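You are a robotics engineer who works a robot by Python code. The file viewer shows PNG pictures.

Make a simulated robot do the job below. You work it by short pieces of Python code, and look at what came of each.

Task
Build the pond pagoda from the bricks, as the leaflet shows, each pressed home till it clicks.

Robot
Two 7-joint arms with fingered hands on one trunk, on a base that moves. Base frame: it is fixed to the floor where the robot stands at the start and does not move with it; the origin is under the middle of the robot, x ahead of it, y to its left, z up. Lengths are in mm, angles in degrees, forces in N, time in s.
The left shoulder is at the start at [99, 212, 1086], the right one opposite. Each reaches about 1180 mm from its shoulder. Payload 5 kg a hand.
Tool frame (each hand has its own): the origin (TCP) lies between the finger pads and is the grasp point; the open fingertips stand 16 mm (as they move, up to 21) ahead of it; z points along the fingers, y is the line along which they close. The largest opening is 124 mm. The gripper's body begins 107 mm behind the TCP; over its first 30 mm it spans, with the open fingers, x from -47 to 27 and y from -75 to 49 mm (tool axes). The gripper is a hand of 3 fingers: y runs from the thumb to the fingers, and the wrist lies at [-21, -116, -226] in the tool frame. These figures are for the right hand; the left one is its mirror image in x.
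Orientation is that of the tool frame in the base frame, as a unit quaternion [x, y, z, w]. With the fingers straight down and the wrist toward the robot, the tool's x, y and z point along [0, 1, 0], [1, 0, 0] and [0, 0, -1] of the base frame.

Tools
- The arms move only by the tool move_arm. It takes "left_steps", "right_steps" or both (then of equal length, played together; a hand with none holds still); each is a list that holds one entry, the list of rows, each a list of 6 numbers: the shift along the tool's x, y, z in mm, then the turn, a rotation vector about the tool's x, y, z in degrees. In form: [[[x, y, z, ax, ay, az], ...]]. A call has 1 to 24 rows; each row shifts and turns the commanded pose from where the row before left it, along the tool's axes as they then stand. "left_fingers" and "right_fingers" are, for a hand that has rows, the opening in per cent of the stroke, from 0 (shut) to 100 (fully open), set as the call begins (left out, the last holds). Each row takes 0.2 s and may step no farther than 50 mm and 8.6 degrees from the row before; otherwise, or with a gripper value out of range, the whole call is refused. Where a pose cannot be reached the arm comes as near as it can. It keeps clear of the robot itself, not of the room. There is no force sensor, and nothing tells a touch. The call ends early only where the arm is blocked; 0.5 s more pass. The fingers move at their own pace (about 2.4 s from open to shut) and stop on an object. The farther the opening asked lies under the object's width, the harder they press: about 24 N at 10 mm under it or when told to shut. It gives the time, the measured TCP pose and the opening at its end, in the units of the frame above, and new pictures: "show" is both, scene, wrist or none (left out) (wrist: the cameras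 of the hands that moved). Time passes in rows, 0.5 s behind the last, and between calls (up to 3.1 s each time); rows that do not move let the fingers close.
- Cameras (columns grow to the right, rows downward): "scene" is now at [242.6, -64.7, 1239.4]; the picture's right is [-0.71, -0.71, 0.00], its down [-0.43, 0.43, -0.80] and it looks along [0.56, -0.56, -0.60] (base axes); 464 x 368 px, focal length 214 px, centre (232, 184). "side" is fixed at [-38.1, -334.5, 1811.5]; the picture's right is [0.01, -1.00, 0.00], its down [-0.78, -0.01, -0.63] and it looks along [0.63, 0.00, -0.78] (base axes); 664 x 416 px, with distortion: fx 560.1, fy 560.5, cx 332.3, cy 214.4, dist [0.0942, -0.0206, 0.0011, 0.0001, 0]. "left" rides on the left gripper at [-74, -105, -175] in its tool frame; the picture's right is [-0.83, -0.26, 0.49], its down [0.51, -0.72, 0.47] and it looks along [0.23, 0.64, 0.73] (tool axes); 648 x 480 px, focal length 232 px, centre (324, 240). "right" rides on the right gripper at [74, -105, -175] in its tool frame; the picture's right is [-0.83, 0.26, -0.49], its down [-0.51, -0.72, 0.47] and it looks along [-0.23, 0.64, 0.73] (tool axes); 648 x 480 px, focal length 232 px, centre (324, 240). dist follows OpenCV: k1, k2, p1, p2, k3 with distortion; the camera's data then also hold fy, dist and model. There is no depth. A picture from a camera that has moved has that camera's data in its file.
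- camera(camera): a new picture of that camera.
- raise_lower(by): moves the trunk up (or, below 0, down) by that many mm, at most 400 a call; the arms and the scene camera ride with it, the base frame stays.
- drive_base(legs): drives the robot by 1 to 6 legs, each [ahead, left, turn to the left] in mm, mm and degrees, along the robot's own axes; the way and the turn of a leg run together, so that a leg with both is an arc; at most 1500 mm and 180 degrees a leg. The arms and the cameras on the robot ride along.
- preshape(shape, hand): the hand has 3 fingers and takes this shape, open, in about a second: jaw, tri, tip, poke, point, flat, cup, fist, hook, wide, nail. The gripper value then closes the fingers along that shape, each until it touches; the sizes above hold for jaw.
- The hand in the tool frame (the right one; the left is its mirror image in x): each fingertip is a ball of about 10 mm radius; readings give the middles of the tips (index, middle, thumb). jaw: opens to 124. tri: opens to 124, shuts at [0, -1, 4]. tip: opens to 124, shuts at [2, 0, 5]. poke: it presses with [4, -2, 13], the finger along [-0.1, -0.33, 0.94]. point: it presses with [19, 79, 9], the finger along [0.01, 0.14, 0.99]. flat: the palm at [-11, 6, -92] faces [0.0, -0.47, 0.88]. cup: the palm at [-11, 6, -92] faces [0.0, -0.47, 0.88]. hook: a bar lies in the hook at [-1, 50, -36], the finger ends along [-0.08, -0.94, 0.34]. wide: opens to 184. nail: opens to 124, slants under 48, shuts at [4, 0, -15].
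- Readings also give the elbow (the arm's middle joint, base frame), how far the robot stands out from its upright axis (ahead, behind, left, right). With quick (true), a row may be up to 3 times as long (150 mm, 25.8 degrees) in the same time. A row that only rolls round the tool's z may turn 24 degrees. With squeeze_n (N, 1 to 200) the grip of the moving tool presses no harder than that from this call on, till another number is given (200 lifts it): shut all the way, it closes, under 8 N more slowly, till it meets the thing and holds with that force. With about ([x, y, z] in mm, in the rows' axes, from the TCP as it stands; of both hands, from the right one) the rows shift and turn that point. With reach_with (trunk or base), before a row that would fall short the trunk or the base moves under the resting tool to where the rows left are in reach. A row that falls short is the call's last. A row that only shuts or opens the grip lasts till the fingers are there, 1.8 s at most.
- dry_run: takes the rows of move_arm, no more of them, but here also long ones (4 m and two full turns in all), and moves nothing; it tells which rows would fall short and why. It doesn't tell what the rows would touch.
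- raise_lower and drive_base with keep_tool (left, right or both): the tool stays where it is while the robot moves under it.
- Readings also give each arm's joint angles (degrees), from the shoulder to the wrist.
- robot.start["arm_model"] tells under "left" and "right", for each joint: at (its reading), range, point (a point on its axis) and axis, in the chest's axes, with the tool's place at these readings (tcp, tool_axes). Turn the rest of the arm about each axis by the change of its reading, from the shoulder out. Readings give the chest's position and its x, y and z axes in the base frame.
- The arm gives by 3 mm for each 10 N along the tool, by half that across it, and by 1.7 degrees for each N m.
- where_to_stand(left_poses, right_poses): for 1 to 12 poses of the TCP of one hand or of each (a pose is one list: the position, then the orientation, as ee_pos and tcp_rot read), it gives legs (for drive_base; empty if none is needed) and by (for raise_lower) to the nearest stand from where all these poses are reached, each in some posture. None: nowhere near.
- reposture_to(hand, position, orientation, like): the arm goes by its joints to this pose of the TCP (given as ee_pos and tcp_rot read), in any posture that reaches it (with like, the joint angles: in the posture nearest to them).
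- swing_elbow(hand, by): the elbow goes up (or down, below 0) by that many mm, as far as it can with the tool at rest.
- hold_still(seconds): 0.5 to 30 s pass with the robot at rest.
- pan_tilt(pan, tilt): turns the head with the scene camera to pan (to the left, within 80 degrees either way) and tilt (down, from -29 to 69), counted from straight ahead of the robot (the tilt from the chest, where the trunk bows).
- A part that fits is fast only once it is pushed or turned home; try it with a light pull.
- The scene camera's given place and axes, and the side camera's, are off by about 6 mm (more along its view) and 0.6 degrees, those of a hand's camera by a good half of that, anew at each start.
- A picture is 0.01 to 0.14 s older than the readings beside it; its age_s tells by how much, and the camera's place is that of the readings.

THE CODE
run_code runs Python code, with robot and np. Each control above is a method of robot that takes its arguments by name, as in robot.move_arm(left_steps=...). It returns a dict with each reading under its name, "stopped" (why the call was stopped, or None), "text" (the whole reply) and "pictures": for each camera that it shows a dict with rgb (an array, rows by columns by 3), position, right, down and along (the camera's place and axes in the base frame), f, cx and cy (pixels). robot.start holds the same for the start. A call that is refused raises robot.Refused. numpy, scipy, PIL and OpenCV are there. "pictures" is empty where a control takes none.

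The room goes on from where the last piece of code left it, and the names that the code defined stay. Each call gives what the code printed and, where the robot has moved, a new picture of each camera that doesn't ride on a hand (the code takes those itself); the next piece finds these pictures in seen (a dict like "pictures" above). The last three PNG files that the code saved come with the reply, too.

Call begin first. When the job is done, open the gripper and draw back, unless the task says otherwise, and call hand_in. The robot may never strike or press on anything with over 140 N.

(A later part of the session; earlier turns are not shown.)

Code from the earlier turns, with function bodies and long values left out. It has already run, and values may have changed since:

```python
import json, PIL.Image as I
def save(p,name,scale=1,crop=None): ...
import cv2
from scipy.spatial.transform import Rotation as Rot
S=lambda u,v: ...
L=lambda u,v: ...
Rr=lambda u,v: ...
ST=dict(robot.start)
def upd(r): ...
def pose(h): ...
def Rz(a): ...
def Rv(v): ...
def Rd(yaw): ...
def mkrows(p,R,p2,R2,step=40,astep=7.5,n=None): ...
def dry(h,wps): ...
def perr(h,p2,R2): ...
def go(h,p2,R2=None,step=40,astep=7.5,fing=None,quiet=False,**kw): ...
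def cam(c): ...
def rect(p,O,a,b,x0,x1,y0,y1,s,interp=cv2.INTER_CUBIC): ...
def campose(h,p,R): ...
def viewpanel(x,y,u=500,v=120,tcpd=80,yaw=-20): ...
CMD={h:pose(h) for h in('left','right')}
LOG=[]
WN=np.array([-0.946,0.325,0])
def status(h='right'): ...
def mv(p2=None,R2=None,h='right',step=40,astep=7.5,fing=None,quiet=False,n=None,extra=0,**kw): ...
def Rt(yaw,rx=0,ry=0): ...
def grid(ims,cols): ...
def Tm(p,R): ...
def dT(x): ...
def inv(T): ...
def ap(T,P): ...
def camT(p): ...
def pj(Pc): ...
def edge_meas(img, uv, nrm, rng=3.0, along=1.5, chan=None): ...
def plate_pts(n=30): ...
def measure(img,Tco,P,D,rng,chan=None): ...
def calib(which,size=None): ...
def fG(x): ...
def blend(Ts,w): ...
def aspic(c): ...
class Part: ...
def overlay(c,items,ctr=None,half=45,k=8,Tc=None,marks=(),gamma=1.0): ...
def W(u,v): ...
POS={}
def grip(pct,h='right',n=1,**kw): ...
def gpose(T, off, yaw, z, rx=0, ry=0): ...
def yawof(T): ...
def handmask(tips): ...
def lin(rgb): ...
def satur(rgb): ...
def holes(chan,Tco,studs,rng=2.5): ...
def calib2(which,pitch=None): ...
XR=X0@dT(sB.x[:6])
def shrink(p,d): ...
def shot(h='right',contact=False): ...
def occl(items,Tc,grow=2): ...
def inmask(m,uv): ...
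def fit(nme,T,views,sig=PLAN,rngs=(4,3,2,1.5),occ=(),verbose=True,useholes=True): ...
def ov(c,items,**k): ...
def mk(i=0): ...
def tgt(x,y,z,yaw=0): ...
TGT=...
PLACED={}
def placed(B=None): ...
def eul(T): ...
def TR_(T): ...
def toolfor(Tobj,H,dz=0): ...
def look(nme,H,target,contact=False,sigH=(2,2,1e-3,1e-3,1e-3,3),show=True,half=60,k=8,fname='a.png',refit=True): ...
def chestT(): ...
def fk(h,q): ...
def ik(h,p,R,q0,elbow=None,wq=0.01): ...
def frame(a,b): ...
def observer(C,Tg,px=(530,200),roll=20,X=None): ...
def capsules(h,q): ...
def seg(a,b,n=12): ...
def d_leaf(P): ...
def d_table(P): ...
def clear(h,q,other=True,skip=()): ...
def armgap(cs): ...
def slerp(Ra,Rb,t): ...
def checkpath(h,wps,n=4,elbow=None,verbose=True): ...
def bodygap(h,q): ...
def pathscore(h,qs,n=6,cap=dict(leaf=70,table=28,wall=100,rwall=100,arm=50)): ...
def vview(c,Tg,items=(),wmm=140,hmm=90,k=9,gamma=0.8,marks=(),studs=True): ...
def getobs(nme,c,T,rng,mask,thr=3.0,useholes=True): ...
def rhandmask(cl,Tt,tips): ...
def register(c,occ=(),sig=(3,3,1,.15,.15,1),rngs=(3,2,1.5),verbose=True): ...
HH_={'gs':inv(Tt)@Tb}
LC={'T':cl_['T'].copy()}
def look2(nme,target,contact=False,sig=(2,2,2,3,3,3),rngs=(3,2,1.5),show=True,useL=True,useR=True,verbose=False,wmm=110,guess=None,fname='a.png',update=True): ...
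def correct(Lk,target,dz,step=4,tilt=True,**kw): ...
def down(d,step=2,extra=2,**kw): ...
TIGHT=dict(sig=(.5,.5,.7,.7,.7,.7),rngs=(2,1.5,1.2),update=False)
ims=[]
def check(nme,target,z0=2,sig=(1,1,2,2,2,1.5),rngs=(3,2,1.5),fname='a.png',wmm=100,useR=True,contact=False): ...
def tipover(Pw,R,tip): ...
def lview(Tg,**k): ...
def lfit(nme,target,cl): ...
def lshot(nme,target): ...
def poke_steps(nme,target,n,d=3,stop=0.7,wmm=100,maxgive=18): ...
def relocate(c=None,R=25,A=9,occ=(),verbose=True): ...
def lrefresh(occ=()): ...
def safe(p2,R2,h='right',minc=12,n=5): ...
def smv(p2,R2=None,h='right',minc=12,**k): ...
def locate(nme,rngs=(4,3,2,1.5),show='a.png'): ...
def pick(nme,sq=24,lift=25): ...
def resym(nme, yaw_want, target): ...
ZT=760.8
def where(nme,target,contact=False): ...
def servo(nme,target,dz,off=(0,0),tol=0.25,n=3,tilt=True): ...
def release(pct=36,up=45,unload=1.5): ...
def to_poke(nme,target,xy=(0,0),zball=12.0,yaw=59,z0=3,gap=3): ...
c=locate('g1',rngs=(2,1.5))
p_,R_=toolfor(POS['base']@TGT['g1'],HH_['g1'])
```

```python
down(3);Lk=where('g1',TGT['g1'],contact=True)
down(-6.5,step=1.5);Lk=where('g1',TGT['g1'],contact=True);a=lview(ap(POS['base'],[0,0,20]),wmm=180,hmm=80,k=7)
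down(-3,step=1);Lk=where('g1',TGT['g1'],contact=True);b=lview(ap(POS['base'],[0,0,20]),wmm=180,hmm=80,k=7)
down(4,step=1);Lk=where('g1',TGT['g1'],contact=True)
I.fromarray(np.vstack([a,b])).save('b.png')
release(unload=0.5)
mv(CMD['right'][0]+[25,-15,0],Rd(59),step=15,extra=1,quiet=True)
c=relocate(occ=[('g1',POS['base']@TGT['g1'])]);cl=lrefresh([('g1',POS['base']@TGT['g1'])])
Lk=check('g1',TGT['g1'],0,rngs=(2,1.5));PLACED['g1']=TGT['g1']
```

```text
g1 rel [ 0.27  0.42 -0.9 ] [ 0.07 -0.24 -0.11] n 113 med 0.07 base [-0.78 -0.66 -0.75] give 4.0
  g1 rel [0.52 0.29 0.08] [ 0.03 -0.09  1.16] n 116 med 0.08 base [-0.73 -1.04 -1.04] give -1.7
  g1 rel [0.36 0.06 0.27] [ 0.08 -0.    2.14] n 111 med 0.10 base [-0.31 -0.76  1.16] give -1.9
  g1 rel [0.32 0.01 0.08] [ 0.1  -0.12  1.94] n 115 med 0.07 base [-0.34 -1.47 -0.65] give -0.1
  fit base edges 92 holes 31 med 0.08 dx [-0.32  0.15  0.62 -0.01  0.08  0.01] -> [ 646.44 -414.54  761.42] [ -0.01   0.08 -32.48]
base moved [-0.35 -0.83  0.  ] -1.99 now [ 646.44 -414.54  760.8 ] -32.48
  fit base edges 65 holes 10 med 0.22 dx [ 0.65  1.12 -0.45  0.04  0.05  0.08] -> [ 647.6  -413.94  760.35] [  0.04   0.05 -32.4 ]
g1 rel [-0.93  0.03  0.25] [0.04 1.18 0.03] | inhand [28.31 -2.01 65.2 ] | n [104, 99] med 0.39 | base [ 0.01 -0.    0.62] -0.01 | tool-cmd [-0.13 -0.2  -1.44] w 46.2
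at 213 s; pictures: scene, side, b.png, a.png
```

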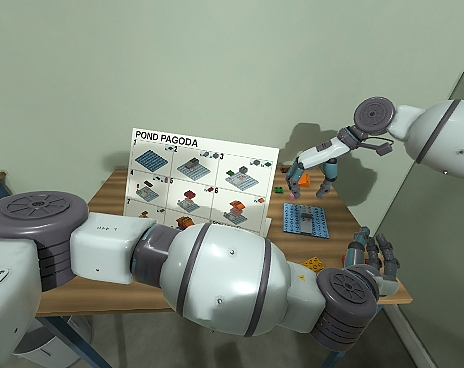

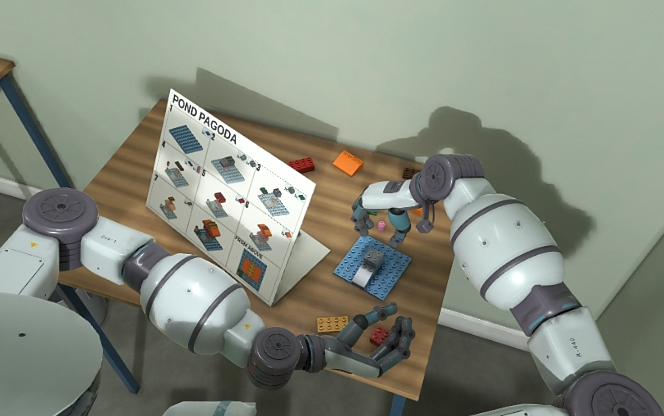

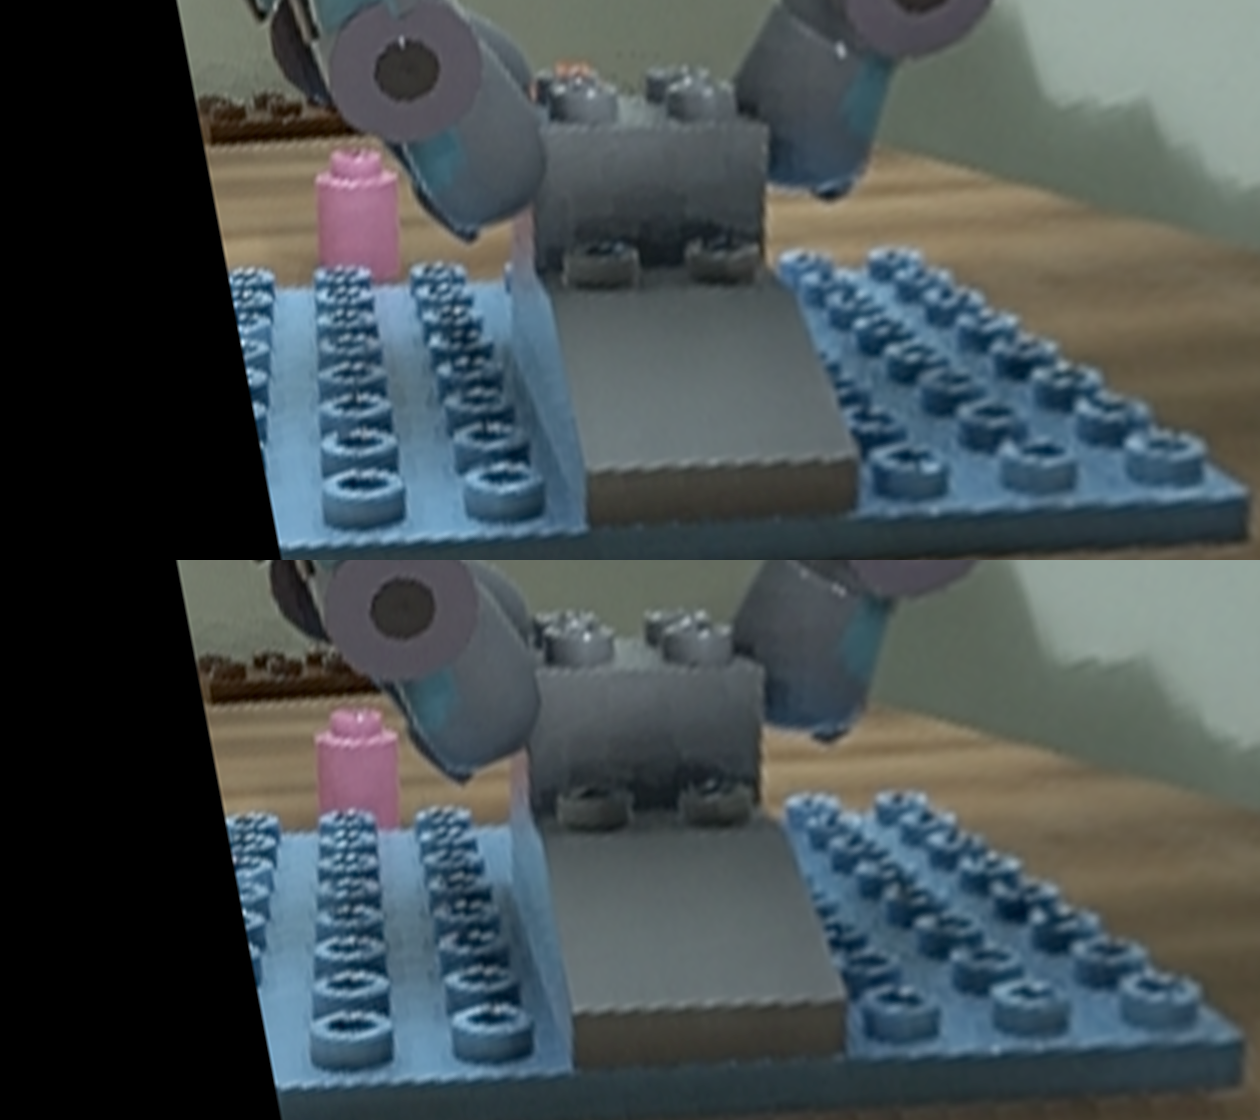

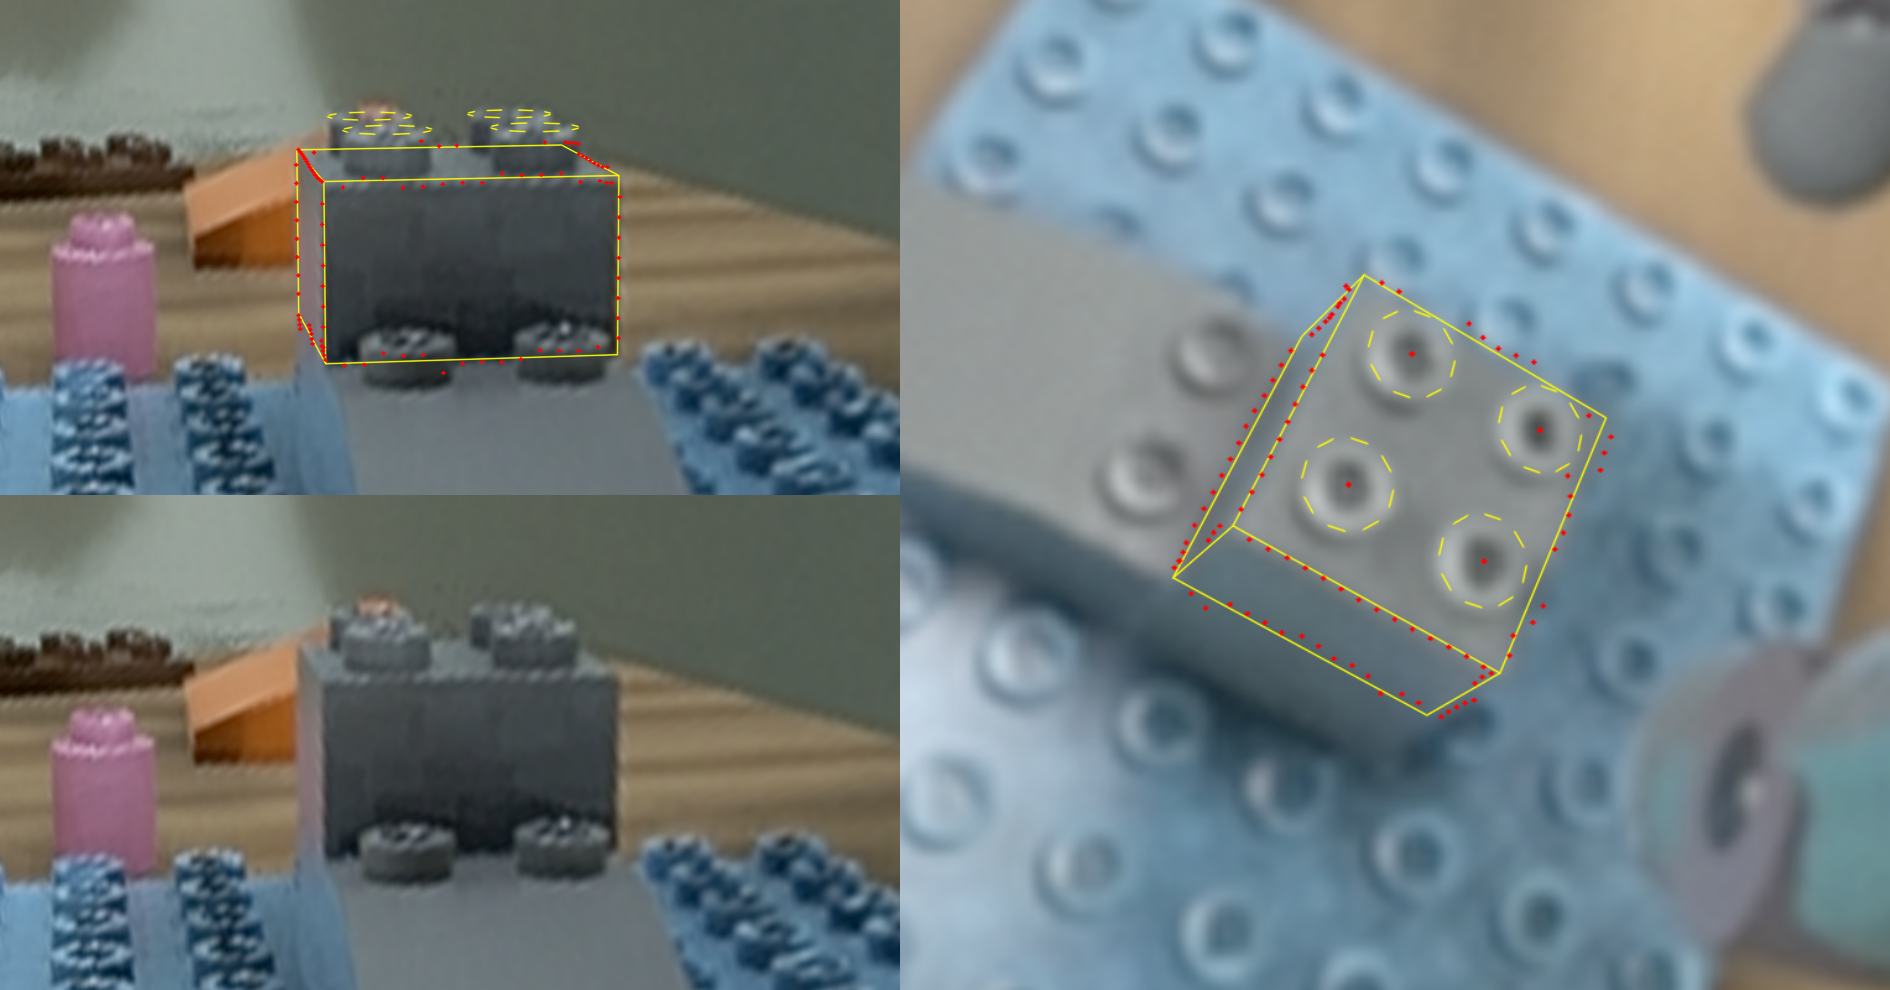

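```python
smv([580,-375,860],Rd(53))
upd(robot.preshape(shape='nail',hand='right'));grip(26,n=3)
smv([560,-362,800],Rd(53),extra=2)
ims=[]
def lview2(**k):
    cl=shot('left');cl['T']=LC['T'].copy();p,R=pose('right');im=vview(cl,p+[0,0,10],wmm=100,hmm=70,k=9,gamma=0.65)
    d=np.linalg.norm(p+[0,0,10]-cl['T'][:3,3]);A=(p+[0,0,10]-cl['T'][:3,3])/d;rt=np.cross(A,[0,0,1.]);rt/=np.linalg.norm(rt);dn=np.cross(A,rt)
    def tp(P):
        q=P-cl['T'][:3,3];return (int(450+9*d*(q@rt)/(q@A)),int(315+9*d*(q@dn)/(q@A)))
    for y in range(-40,41,10):
        for z in range(-30,21,10): cv2.circle(im,tp(p+R@[3,y,z]),4 if y==0 and z==0 else 2,(255,255,0),-1)
    for t in ST['right_fingertips']: cv2.circle(im,tp(p+R@t),3,(255,0,0),-1)
    return im
print(ST['right_fingertips'],ST['right_width']);ims.append(lview2())
grip(36,n=3);print(ST['right_fingertips'],ST['right_width']);ims.append(lview2())
smv([560,-362,800],Rd(5),extra=2);ims.append(lview2())
grip(20,n=3);ims.append(lview2())
I.fromarray(grid(ims,2)).save('a.png')
```

```text
right [ 580.6 -375.7  857.6] elbow [139.4, -692.9, 1084.3] err [ 0.6 -0.7 -2.4] {'leaf': (46, 'fing'), 'arm': (25, 'thumb')}
Traceback (most recent call last):
  File "code56", line 4, in <module>
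    smv([560,-362,800],Rd(53),extra=2)
    ~~~^^^^^^^^^^^^^^^^^^^^^^^^^^^^^^^
  File "code45", line 13, in smv
    w=safe(p2,R2,h,minc);k.setdefault('step',30);k.setdefault('astep',6);mv(p2,R2,h=h,quiet=True,**k)
  File "code45", line 9, in safe
    if min(v[0] for v in worst.values())<minc: raise RuntimeError(f'tight: {worst}')
                                               ^^^^^^^^^^^^^^^^^^^^^^^^^^^^^^^^^^^^^
RuntimeError: tight: {'leaf': (46, 'fing'), 'table': (87, 'palm'), 'wall': (376, 'palm'), 'rwall': (128, 'upper'), 'arm': (0, 'thumb')}
at 218 s; pictures: scene, side
```

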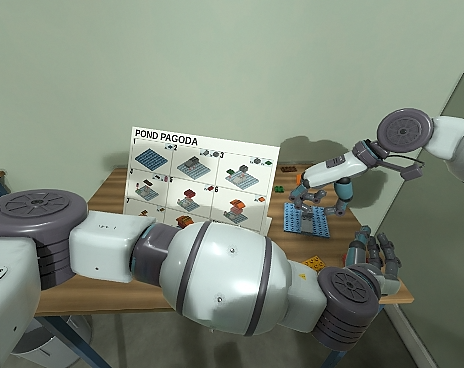

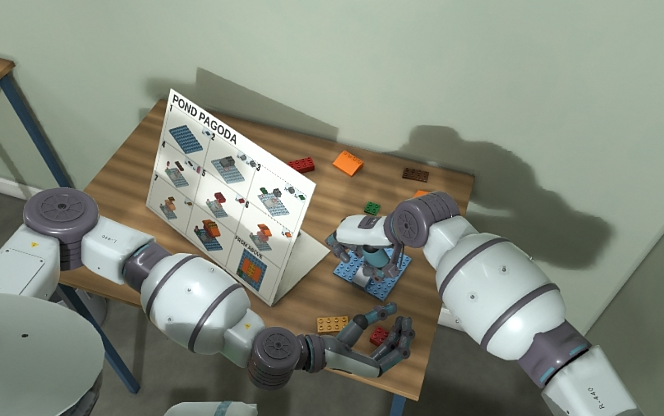

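```python
smv([603,-392,850],Rd(53));smv([603,-392,822],Rd(53),extra=2)
ims=[]
def lview2(**k):
    cl=shot('left');cl['T']=LC['T'].copy();p,R=pose('right');im=vview(cl,p+[0,0,10],wmm=100,hmm=70,k=9,gamma=0.65)
    d=np.linalg.norm(p+[0,0,10]-cl['T'][:3,3]);A=(p+[0,0,10]-cl['T'][:3,3])/d;rt=np.cross(A,[0,0,1.]);rt/=np.linalg.norm(rt);dn=np.cross(A,rt)
    def tp(P):
        q=P-cl['T'][:3,3];return (int(450+9*d*(q@rt)/(q@A)),int(315+9*d*(q@dn)/(q@A)))
    for y in range(-40,41,10):
        for z in range(-30,21,10): cv2.circle(im,tp(p+R@[3,y,z]),4 if y==0 and z==0 else 2,(255,255,0),-1)
    for t in ST['right_fingertips']: cv2.circle(im,tp(p+R@t),3,(255,0,0),-1)
    return im
print(ST['right_fingertips'],ST['right_width']);ims.append(lview2())
grip(36,n=3);print(ST['right_fingertips'],ST['right_width']);ims.append(lview2())
smv([606,-400,822],Rd(15),extra=2);ims.append(lview2())
grip(20,n=3);ims.append(lview2())
I.fromarray(grid(ims,2)).save('a.png')
```

```text
right [ 604.2 -393.6  847.2] elbow [150.5, -687.4, 1077.5] err [ 1.2 -1.6 -2.8] {'leaf': (65, 'fing'), 'arm': (45, 'thumb')}
right [ 601.6 -393.   821.5] elbow [152.3, -686.5, 1074.1] err [-1.4 -1.  -0.5] {'leaf': (76, 'palm'), 'arm': (42, 'thumb')}
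[[4.5, 26.1, -15.2], [-12.9, -3.7, -56.4], [2.9, -26.8, -17.1]] 33.1
[[3.5, 32.2, -15.5], [-12.9, -3.7, -56.4], [2.9, -33.3, -16.8]] 44.6
right [ 607.1 -400.8  819.7] elbow [128.4, -689.9, 1087.8] err [ 1.1 -0.8 -2.3] {'arm': (26, 'thumb')}
at 224 s; pictures: scene, side, a.png
```

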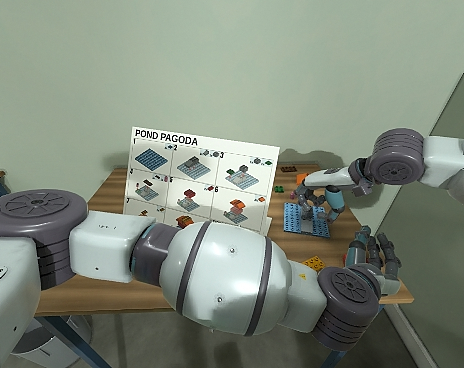

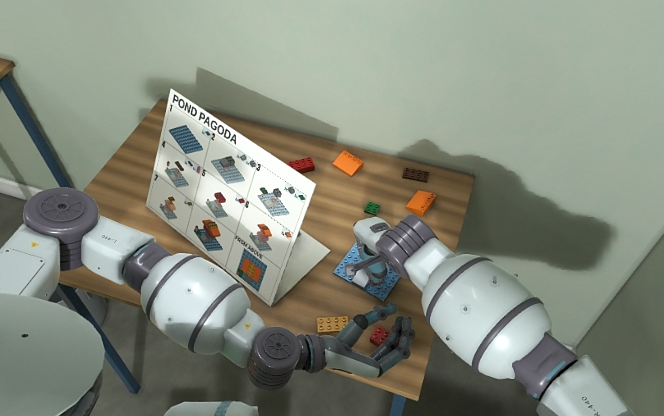

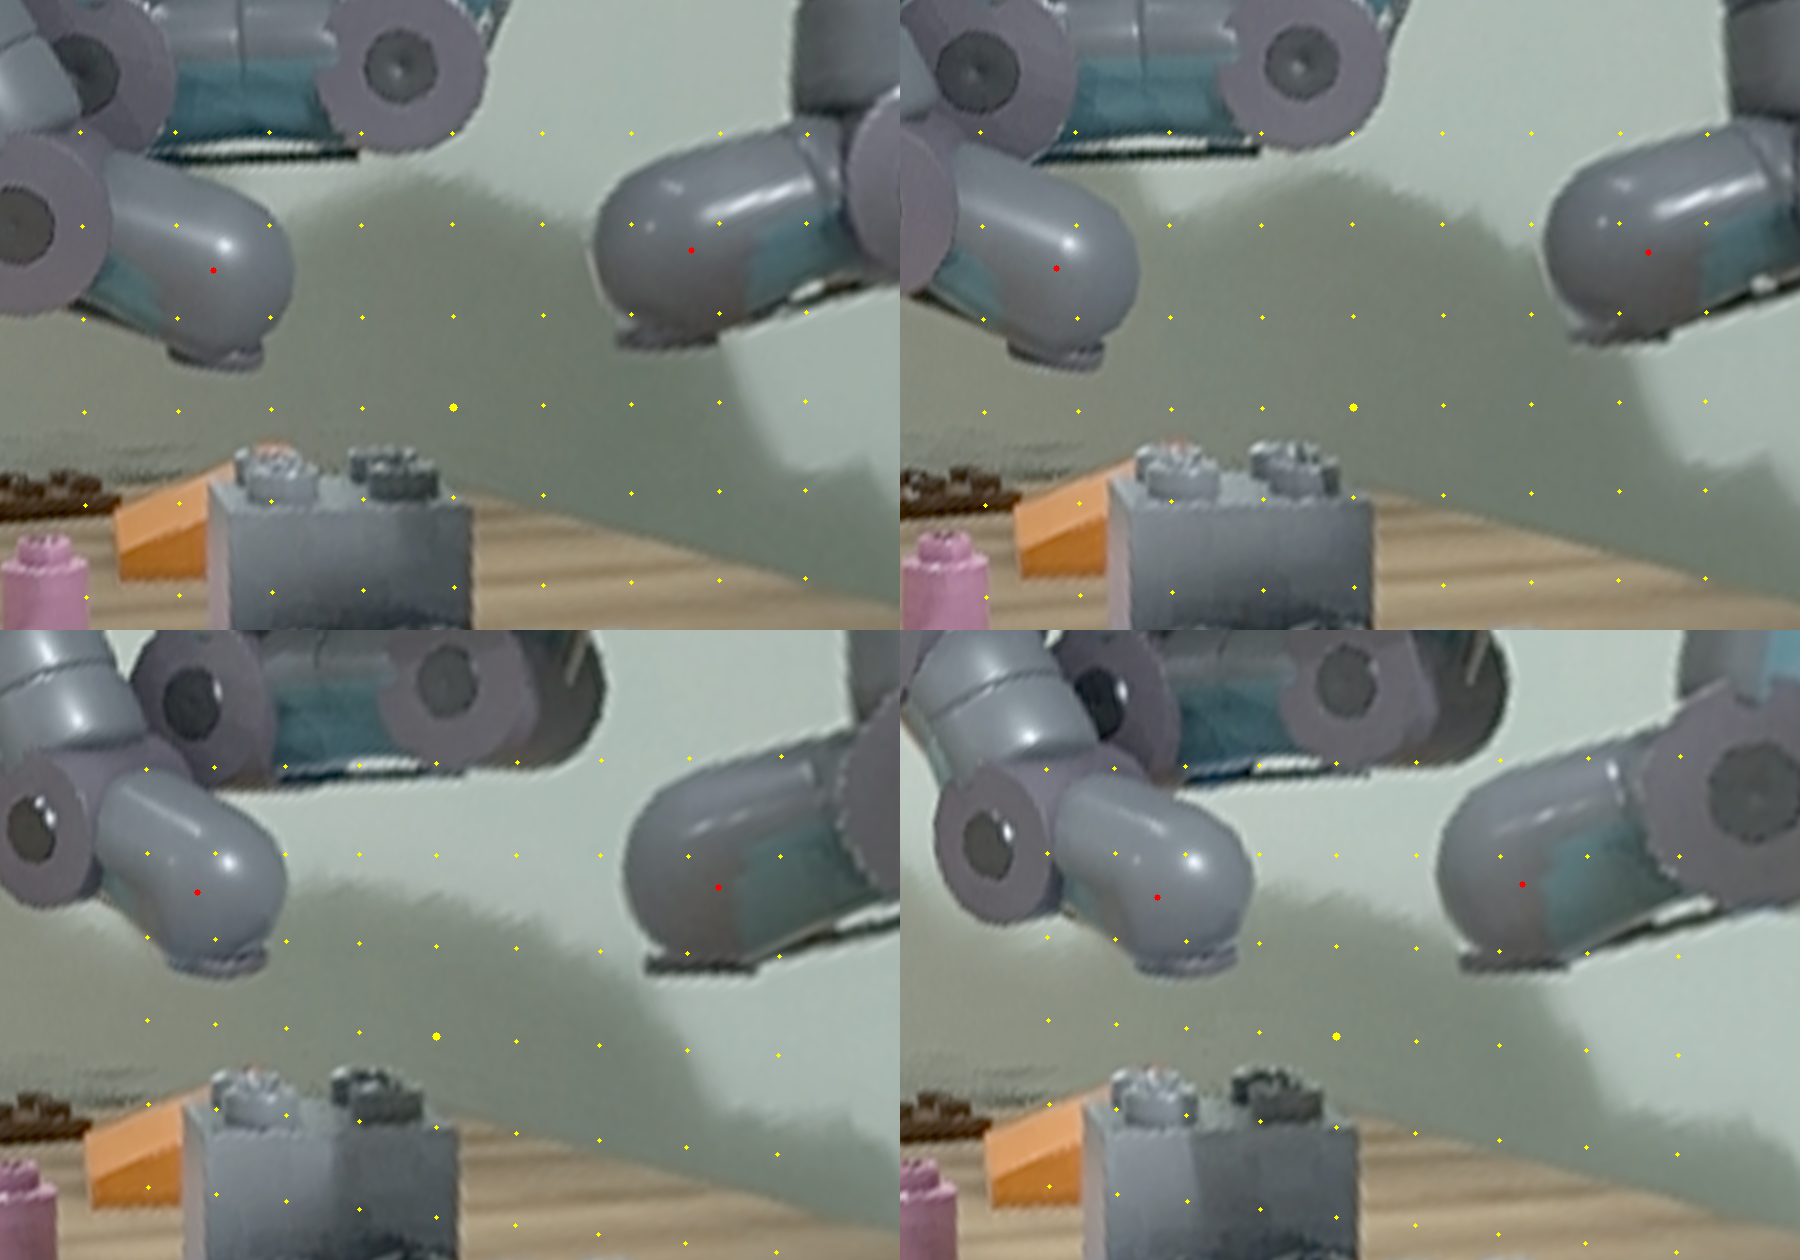

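```python
smv([630,-420,880],Rd(15))
upd(robot.preshape(shape='tri',hand='right'));grip(38)
# re-sync the commanded pose with the readings of the last free moves
def resync(n=8,h='right'):
    L=[l for l in LOG if l[0]==h][-n:];d=np.mean([m[0]-c[0] for _,c,m in L],0);r=np.mean([Rot.from_matrix(m[1]@c[1].T).as_rotvec(degrees=True) for _,c,m in L],0)
    CMD[h]=(CMD[h][0]+d,Rv(r)@CMD[h][1]);LOG.clear();print('resync',d,r)
p_,R_=gpose(POS['green'],(0,0),0,14.5,-3,0)
smv(p_+[0,-25,100],R_);smv(p_+[5,-25,45],R_,extra=1)
resync(6)
locate('green')
p_,R_=gpose(POS['green'],(0,0),0,14.5,-3,0)
smv(p_+[0,0,20],R_);smv(p_+[0,0,4],R_,step=6,extra=2)
c=locate('green',rngs=(2,1.5),show='b.png')
```

```text
right [ 629.8 -418.8  878. ] elbow [137.2, -690.6, 1085.4] err [-0.2  1.2 -2. ] {'leaf': (89, 'palm'), 'arm': (63, 'thumb')}
right [ 813.5 -446.2  873.1] elbow [308.1, -638.2, 1024.6] err [ 0.49 -2.07 -2.2 ] {'leaf': (68, 'cam')}
right [ 817.5 -446.1  817.3] elbow [311.6, -636.1, 1009.6] err [-0.51 -1.97 -3.  ] {'leaf': (65, 'fore'), 'arm': (63, 'bulge')}
resync [ 0.11 -1.04 -2.13] [0.01 0.32 0.06]
  fit green edges 81 holes 4 med 0.24 dx [-0.6  -0.27  0.    0.   -0.   -0.92] -> [ 812.35 -419.16  760.8 ] [  0.     0.   -21.96]
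  in tool [ 22.85 -17.28  56.01]
right [ 812.3 -420.3  795.6] elbow [314.9, -632.8, 997.2] err [-0.05 -1.14  0.3 ] {'leaf': (34, 'fore'), 'table': (83, 'palm'), 'arm': (37, 'bulge')}
right [ 811.3 -419.6  779.2] elbow [310.8, -629.2, 990.5] err [-1.05 -0.44 -0.1 ] {'leaf': (35, 'fore'), 'table': (67, 'palm'), 'arm': (27, 'bulge')}
  fit green edges 60 holes 4 med 0.17 dx [-0.25 -0.49  0.    0.   -0.   -0.47] -> [ 811.93 -419.52  760.8 ] [  0.     0.   -22.44]
  in tool [-0.37 -0.99 18.42]
at 233 s; pictures: scene, side, a.png, b.png
```

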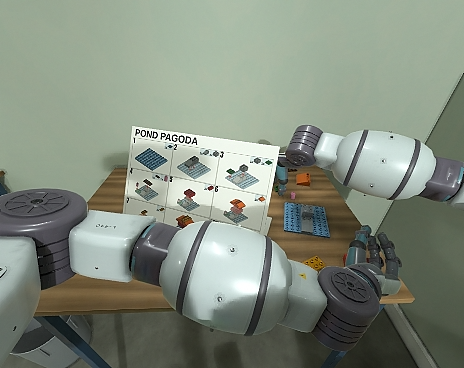

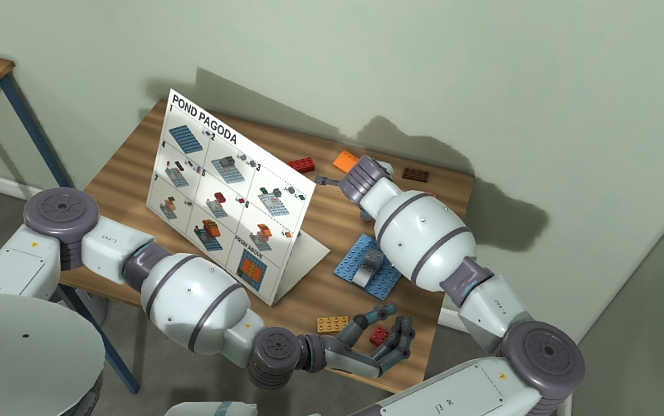

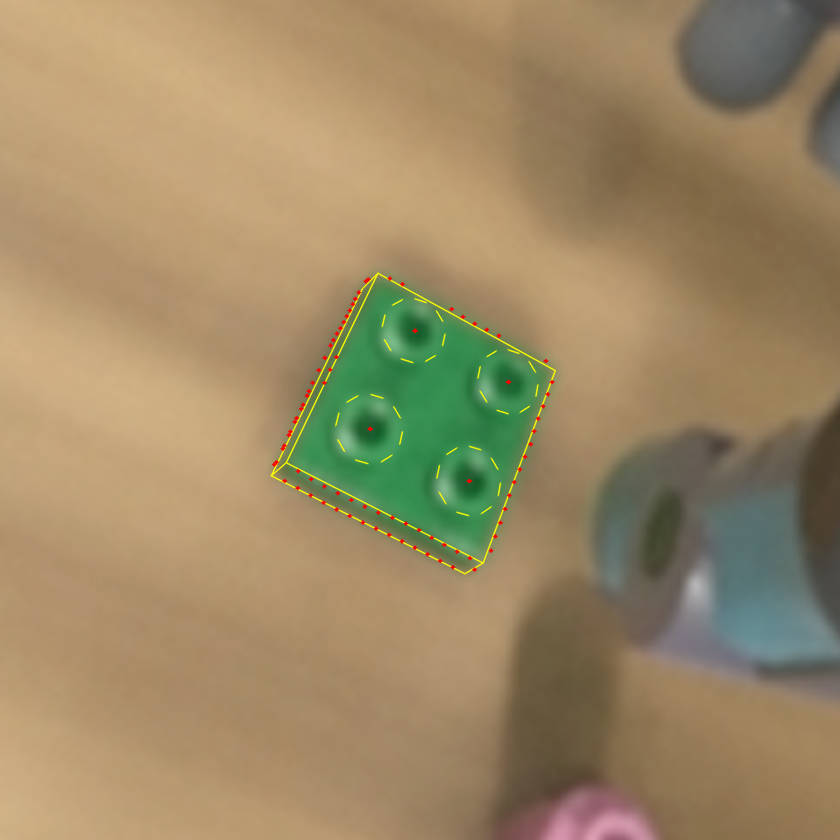

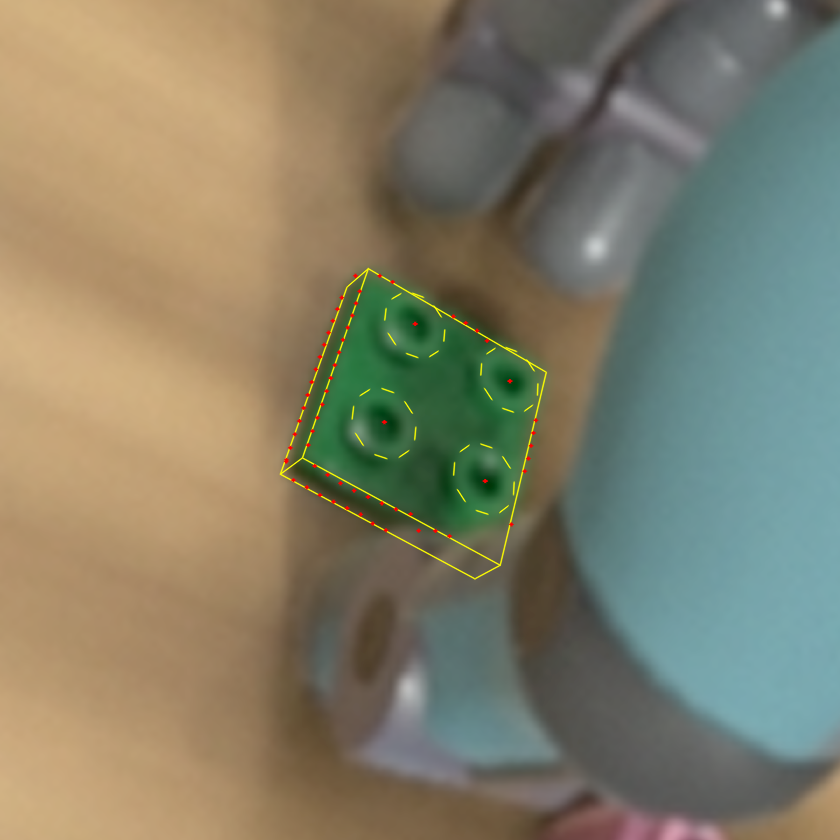

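```python
def touchdown(nme,n=8,d=1.0):
    c0=shot();T0=fit(nme,POS[nme],[c0],rngs=(2,1.5),verbose=False);z0=CMD['right'][0][2];T=T0;hist=[]
    for i in range(n):
        down(d,extra=2);c=shot();c['T']=c0['T']
        T=fit(nme,T,[c],sig=(1e-3,1e-3,10,1e-3,1e-3,1e-3),rngs=(2,1.5),verbose=False)
        went=T[2,3]-T0[2,3];cmd=z0-CMD['right'][0][2];print(f"cmd {cmd:.1f} went {went:.2f} height {c0['best'][0][2]-went-ZT:.1f} meas {pose('right')[0][2]-ZT:.1f}")
        if cmd-went>0.9: break
touchdown('green')
print(ST['right_fingertips'])
```

```text
cmd 1.0 went -0.11 height 18.6 meas 16.5
[[12.0, 32.9, 5.3], [-11.8, 33.9, 5.1], [-0.5, -34.2, 2.5]]
at 234 s; pictures: scene, side
```

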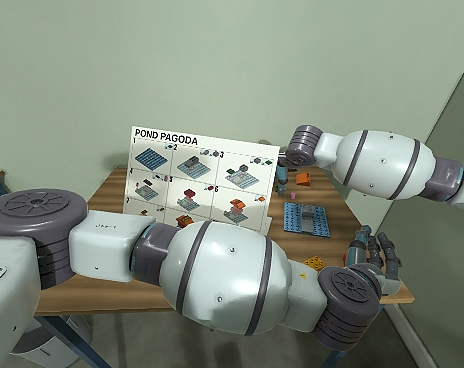

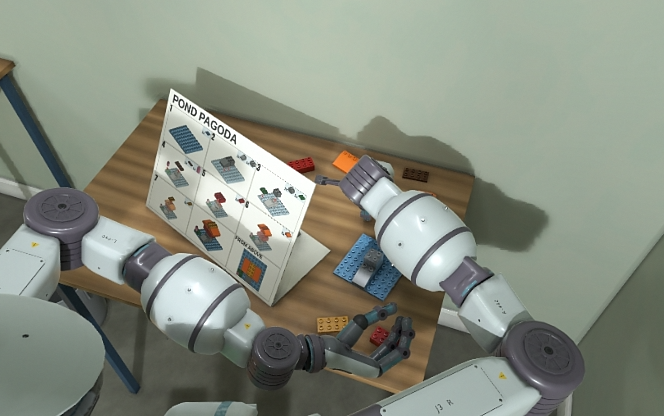

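```python
def touchdown(nme,n=8,d=1.0,thr=1.8):
    c0=shot();T0=fit(nme,POS[nme],[c0],rngs=(2,1.5),verbose=False);z0=CMD['right'][0][2];T=T0;hist=[]
    for i in range(n):
        down(d,extra=2);c=shot();c['T']=c0['T']
        T=fit(nme,T,[c],sig=(1e-3,1e-3,10,1e-3,1e-3,1e-3),rngs=(2,1.5),verbose=False)
        went=T[2,3]-T0[2,3];cmd=z0-CMD['right'][0][2];print(f"cmd {cmd:.1f} went {went:.2f} height {c0['best'][0][2]-went-ZT:.1f} meas {pose('right')[0][2]-ZT:.1f} cmdh {CMD['right'][0][2]-ZT:.1f}")
        if cmd-went>thr: break
touchdown('green',n=6)
print(ST['right_fingertips'])
```

```text
cmd 1.0 went -0.30 height 17.5 meas 16.9 cmdh 16.5
cmd 2.0 went 0.52 height 16.7 meas 16.8 cmdh 15.5
cmd 3.0 went 0.77 height 16.4 meas 16.6 cmdh 14.5
[[12.0, 32.9, 5.3], [-11.8, 33.9, 5.1], [-0.3, -33.7, 2.6]]
at 236 s; pictures: scene, side
```

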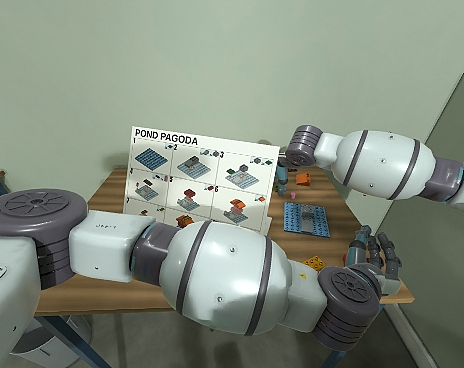

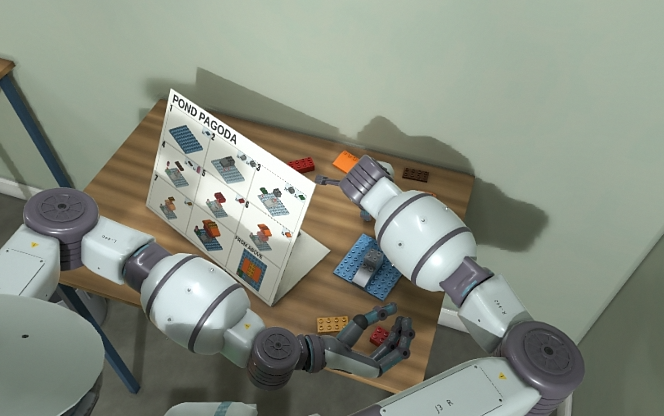

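```python
down(-0.8)
pick('green',sq=10,lift=16)
print(eul(Tm(*CMD['right'])@HH_['green']))
```

```text
w 21.3 [[12.9, 16.1, 3.7], [-12.5, 18.9, 3.9], [0.3, -23.3, 2.3]]
  fit green edges 33 holes 1 med 0.08 dx [-1.92  0.53 -0.   -0.   -0.    0.52] -> [ 809.88 -418.16  760.67] [ -0.03  -0.04 -21.87]
  fit green edges 20 holes 0 med 0.23 dx [-0.02 -2.33 -0.    0.   -0.   -3.67] -> [ 809.53 -420.87  776.52] [ -0.03  -0.05 -25.58]
H [-0.09 -3.06 15.9 ] [-2.42 -3.08 15.9 ] w 10.7
[  0.06   0.04 -25.52]
at 240 s; pictures: scene, side, p.png
```

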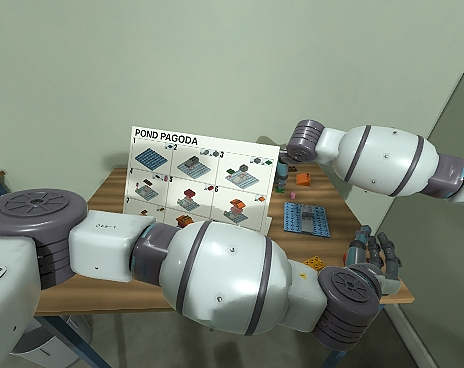

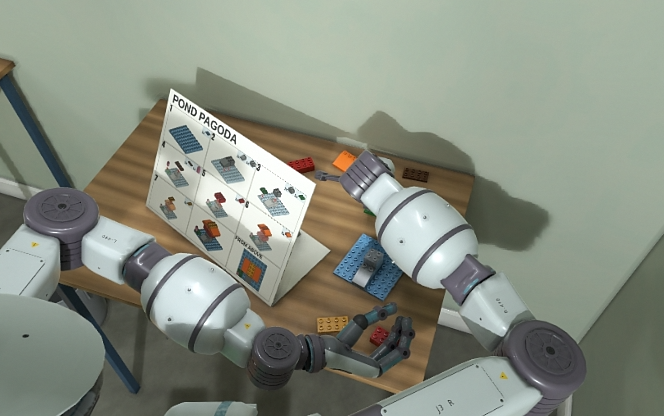

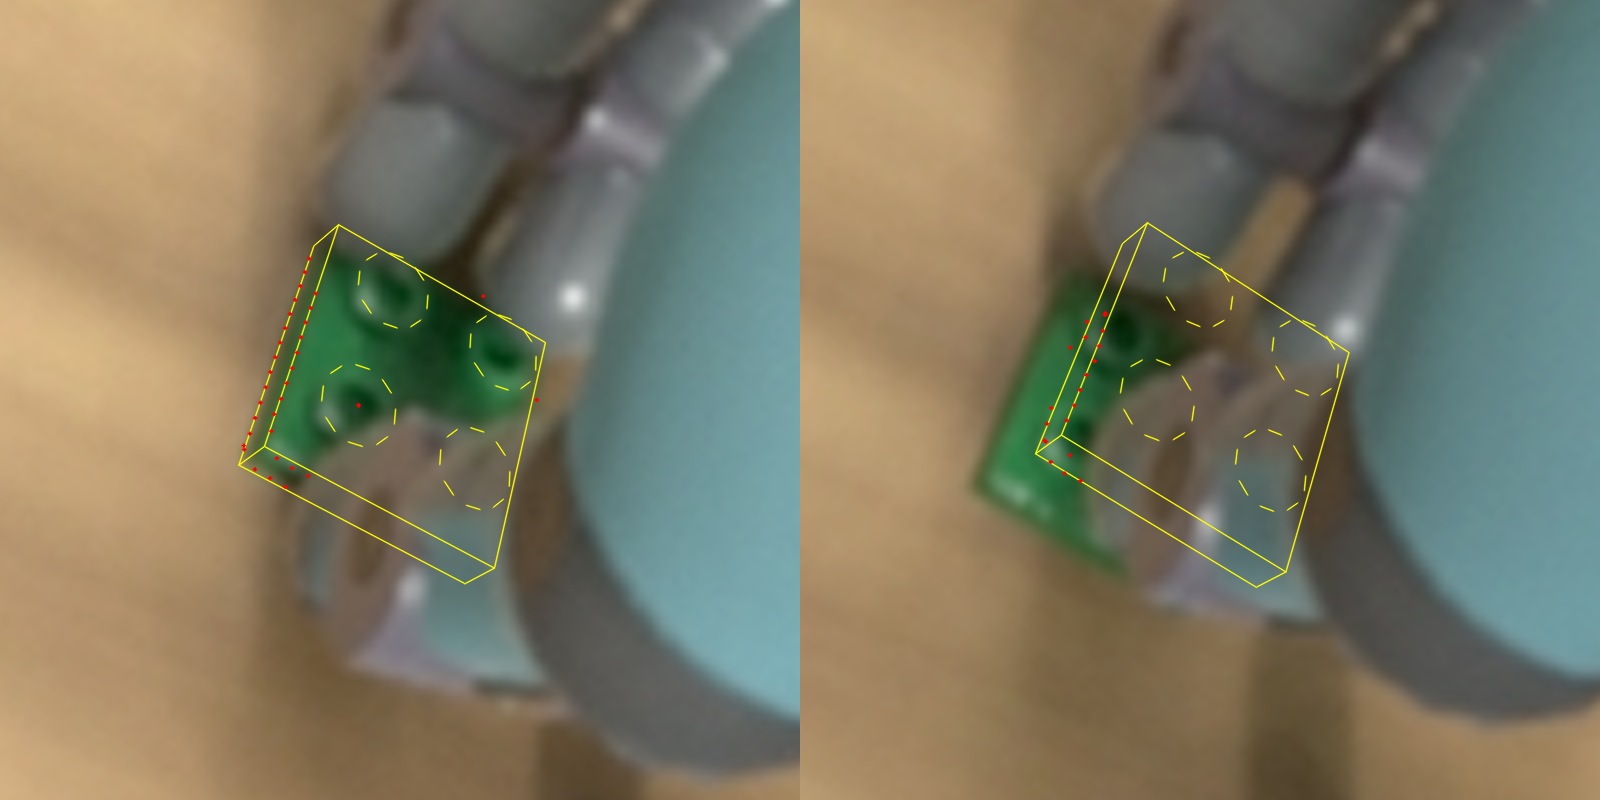

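```python
mv(CMD['right'][0]+[0,0,10],step=5,quiet=True);grip(38,n=2)
smv(CMD['right'][0]+[5,-20,25],extra=1)
POS['green']=Tm((810,-418.2,ZT),Rz(-22))
locate('green')
upd(robot.preshape(shape='nail',hand='right'));grip(35,n=3);print(ST['right_width'],ST['right_fingertips'])
def npose(T,yaw,h,off=(0,0),rx=-2,ry=0,pt=(3.5,0,-6)):
    G=T@Tm((off[0],off[1],h),Rt(yaw,rx,ry))@Tm(-np.array(pt,float),np.eye(3));return TR_(G)
p_,R_=npose(POS['green'],0,20);print(p_)
print(safe(*npose(POS['green'],0,0),minc=-100))
```

```text
right [ 817.3 -438.8  827.4] elbow [311.8, -636.5, 1006.2] err [-0.05  0.36  0.3 ] {'leaf': (58, 'fore'), 'arm': (64, 'bulge')}
  fit green edges 81 holes 4 med 0.28 dx [ 0.44 -1.48  0.    0.   -0.   -2.86] -> [ 809.85 -419.74  760.8 ] [  0.    -0.   -24.86]
  in tool [ 15.29 -17.8   65.46]
42.1 [[4.2, 29.5, -14.8], [-12.0, -3.6, -59.0], [3.7, -30.8, -16.2]]
[ 808.57 -423.    774.8 ]
{'leaf': (42, 'fore'), 'table': (43, 'palm'), 'wall': (110, 'fing'), 'rwall': (241, 'upper'), 'arm': (15, 'bulge')}
at 247 s; pictures: scene, side, a.png
```

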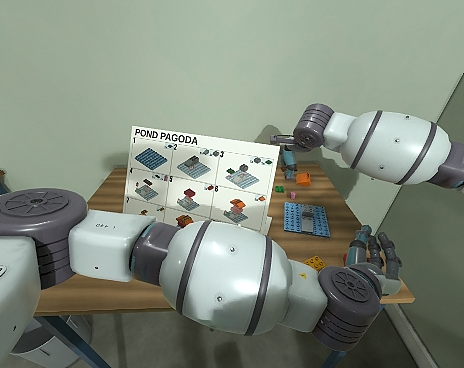

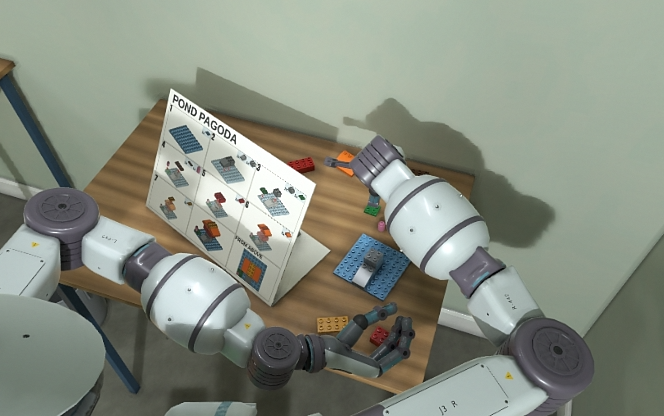

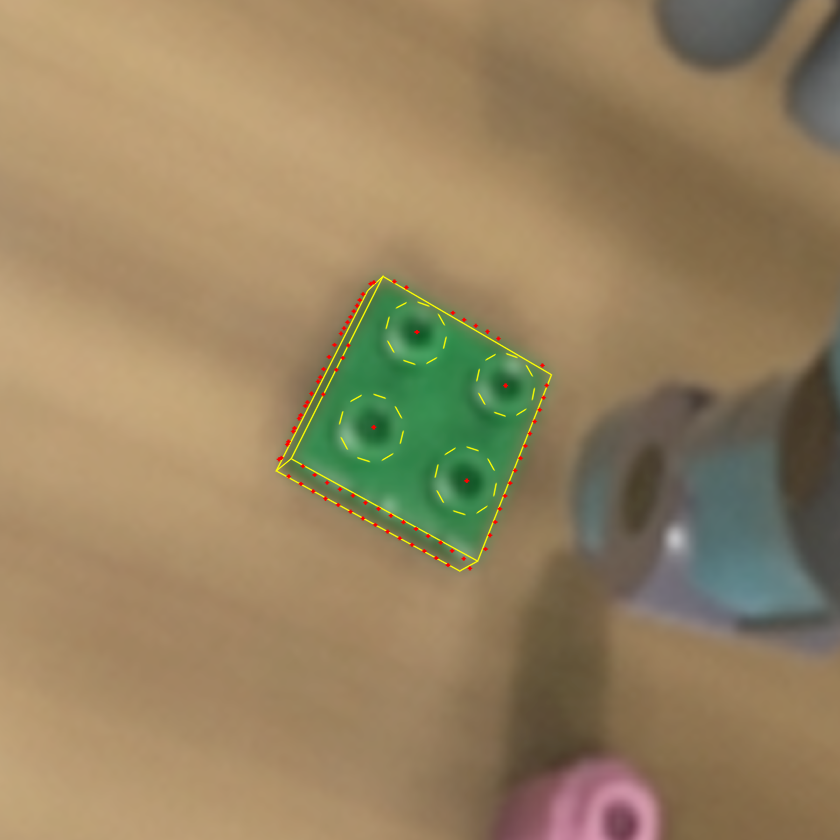

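```python
r=upd(robot.swing_elbow(hand='right',by=70));status()
def handmask(tips):
    m=np.zeros((480,648),'uint8');Xi=inv(XR);P=lambda q:tuple(int(round(x)) for x in pj(ap(Xi,np.array(q,float))))
    ix,md,th=np.array(tips);nail=ix[2]<-8
    di,dt=(np.array([0,22,-8]),np.array([0,-26,-8])) if nail else (np.array([0,12,-25]),np.array([0,-10,-24]))
    cv2.line(m,P(ix),P(ix+di),1,24);cv2.line(m,P(ix+di),(400,190),1,38)
    if md[2]>-30: cv2.line(m,P(md),P(md+di),1,22);cv2.line(m,P(md+di),(400,215),1,34)
    cv2.line(m,P(th),P(th+dt),1,28 if nail else 26);a=np.array(P(th+dt))
    cv2.line(m,tuple(map(int,a)),tuple(map(int,a+[35,0])),1,38)
    if nail: cv2.fillPoly(m,[np.array([a+[26,-16],a+[30,-45],(353,268),(372,238),(400,170),(648,220),(648,480),(450,400),a+[50,35]]).astype('int32')],1)
    else: cv2.fillPoly(m,[np.array([a+[19,-16],a+[22,-40],(352,262),(372,238),(400,170),(648,220),(648,480),(450,380),a+[50,35]]).astype('int32')],1)
    return m==0
smv(*npose(POS['green'],0,22),step=15);smv(*npose(POS['green'],0,4),step=6,extra=2)
c=locate('green',rngs=(2,1.5));save(c,'b.png',4,(250,200,420,380))
```

```text
t248 right [ 817.1 -438.7  827.4] err [-0.25  0.46  0.3 ] [-0.25 -0.09 -0.22] w 44.0 q [123.6, 67.7, -91.6, 103.8, 51.5, -67.3, 66.9] elbow [ 312.5 -638.4 1075.5] wall 308
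right [ 808.3 -423.4  776.5] elbow [324.3, -635.8, 1060.4] err [-0.27 -0.4  -0.3 ] {'leaf': (37, 'fore'), 'table': (66, 'palm'), 'arm': (53, 'bulge')}
right [ 809.  -423.   758.6] elbow [325.8, -635.0, 1052.5] err [ 0.43  0.   -0.2 ] {'leaf': (40, 'fore'), 'table': (47, 'palm'), 'arm': (41, 'bulge')}
  fit green edges 66 holes 3 med 0.17 dx [ 0.05  0.26  0.   -0.   -0.   -0.48] -> [ 810.   -419.52  760.8 ] [  0.    -0.   -25.34]
  in tool [ 3.69 -0.28 -2.08]
at 250 s; pictures: scene, side, a.png, b.png
```

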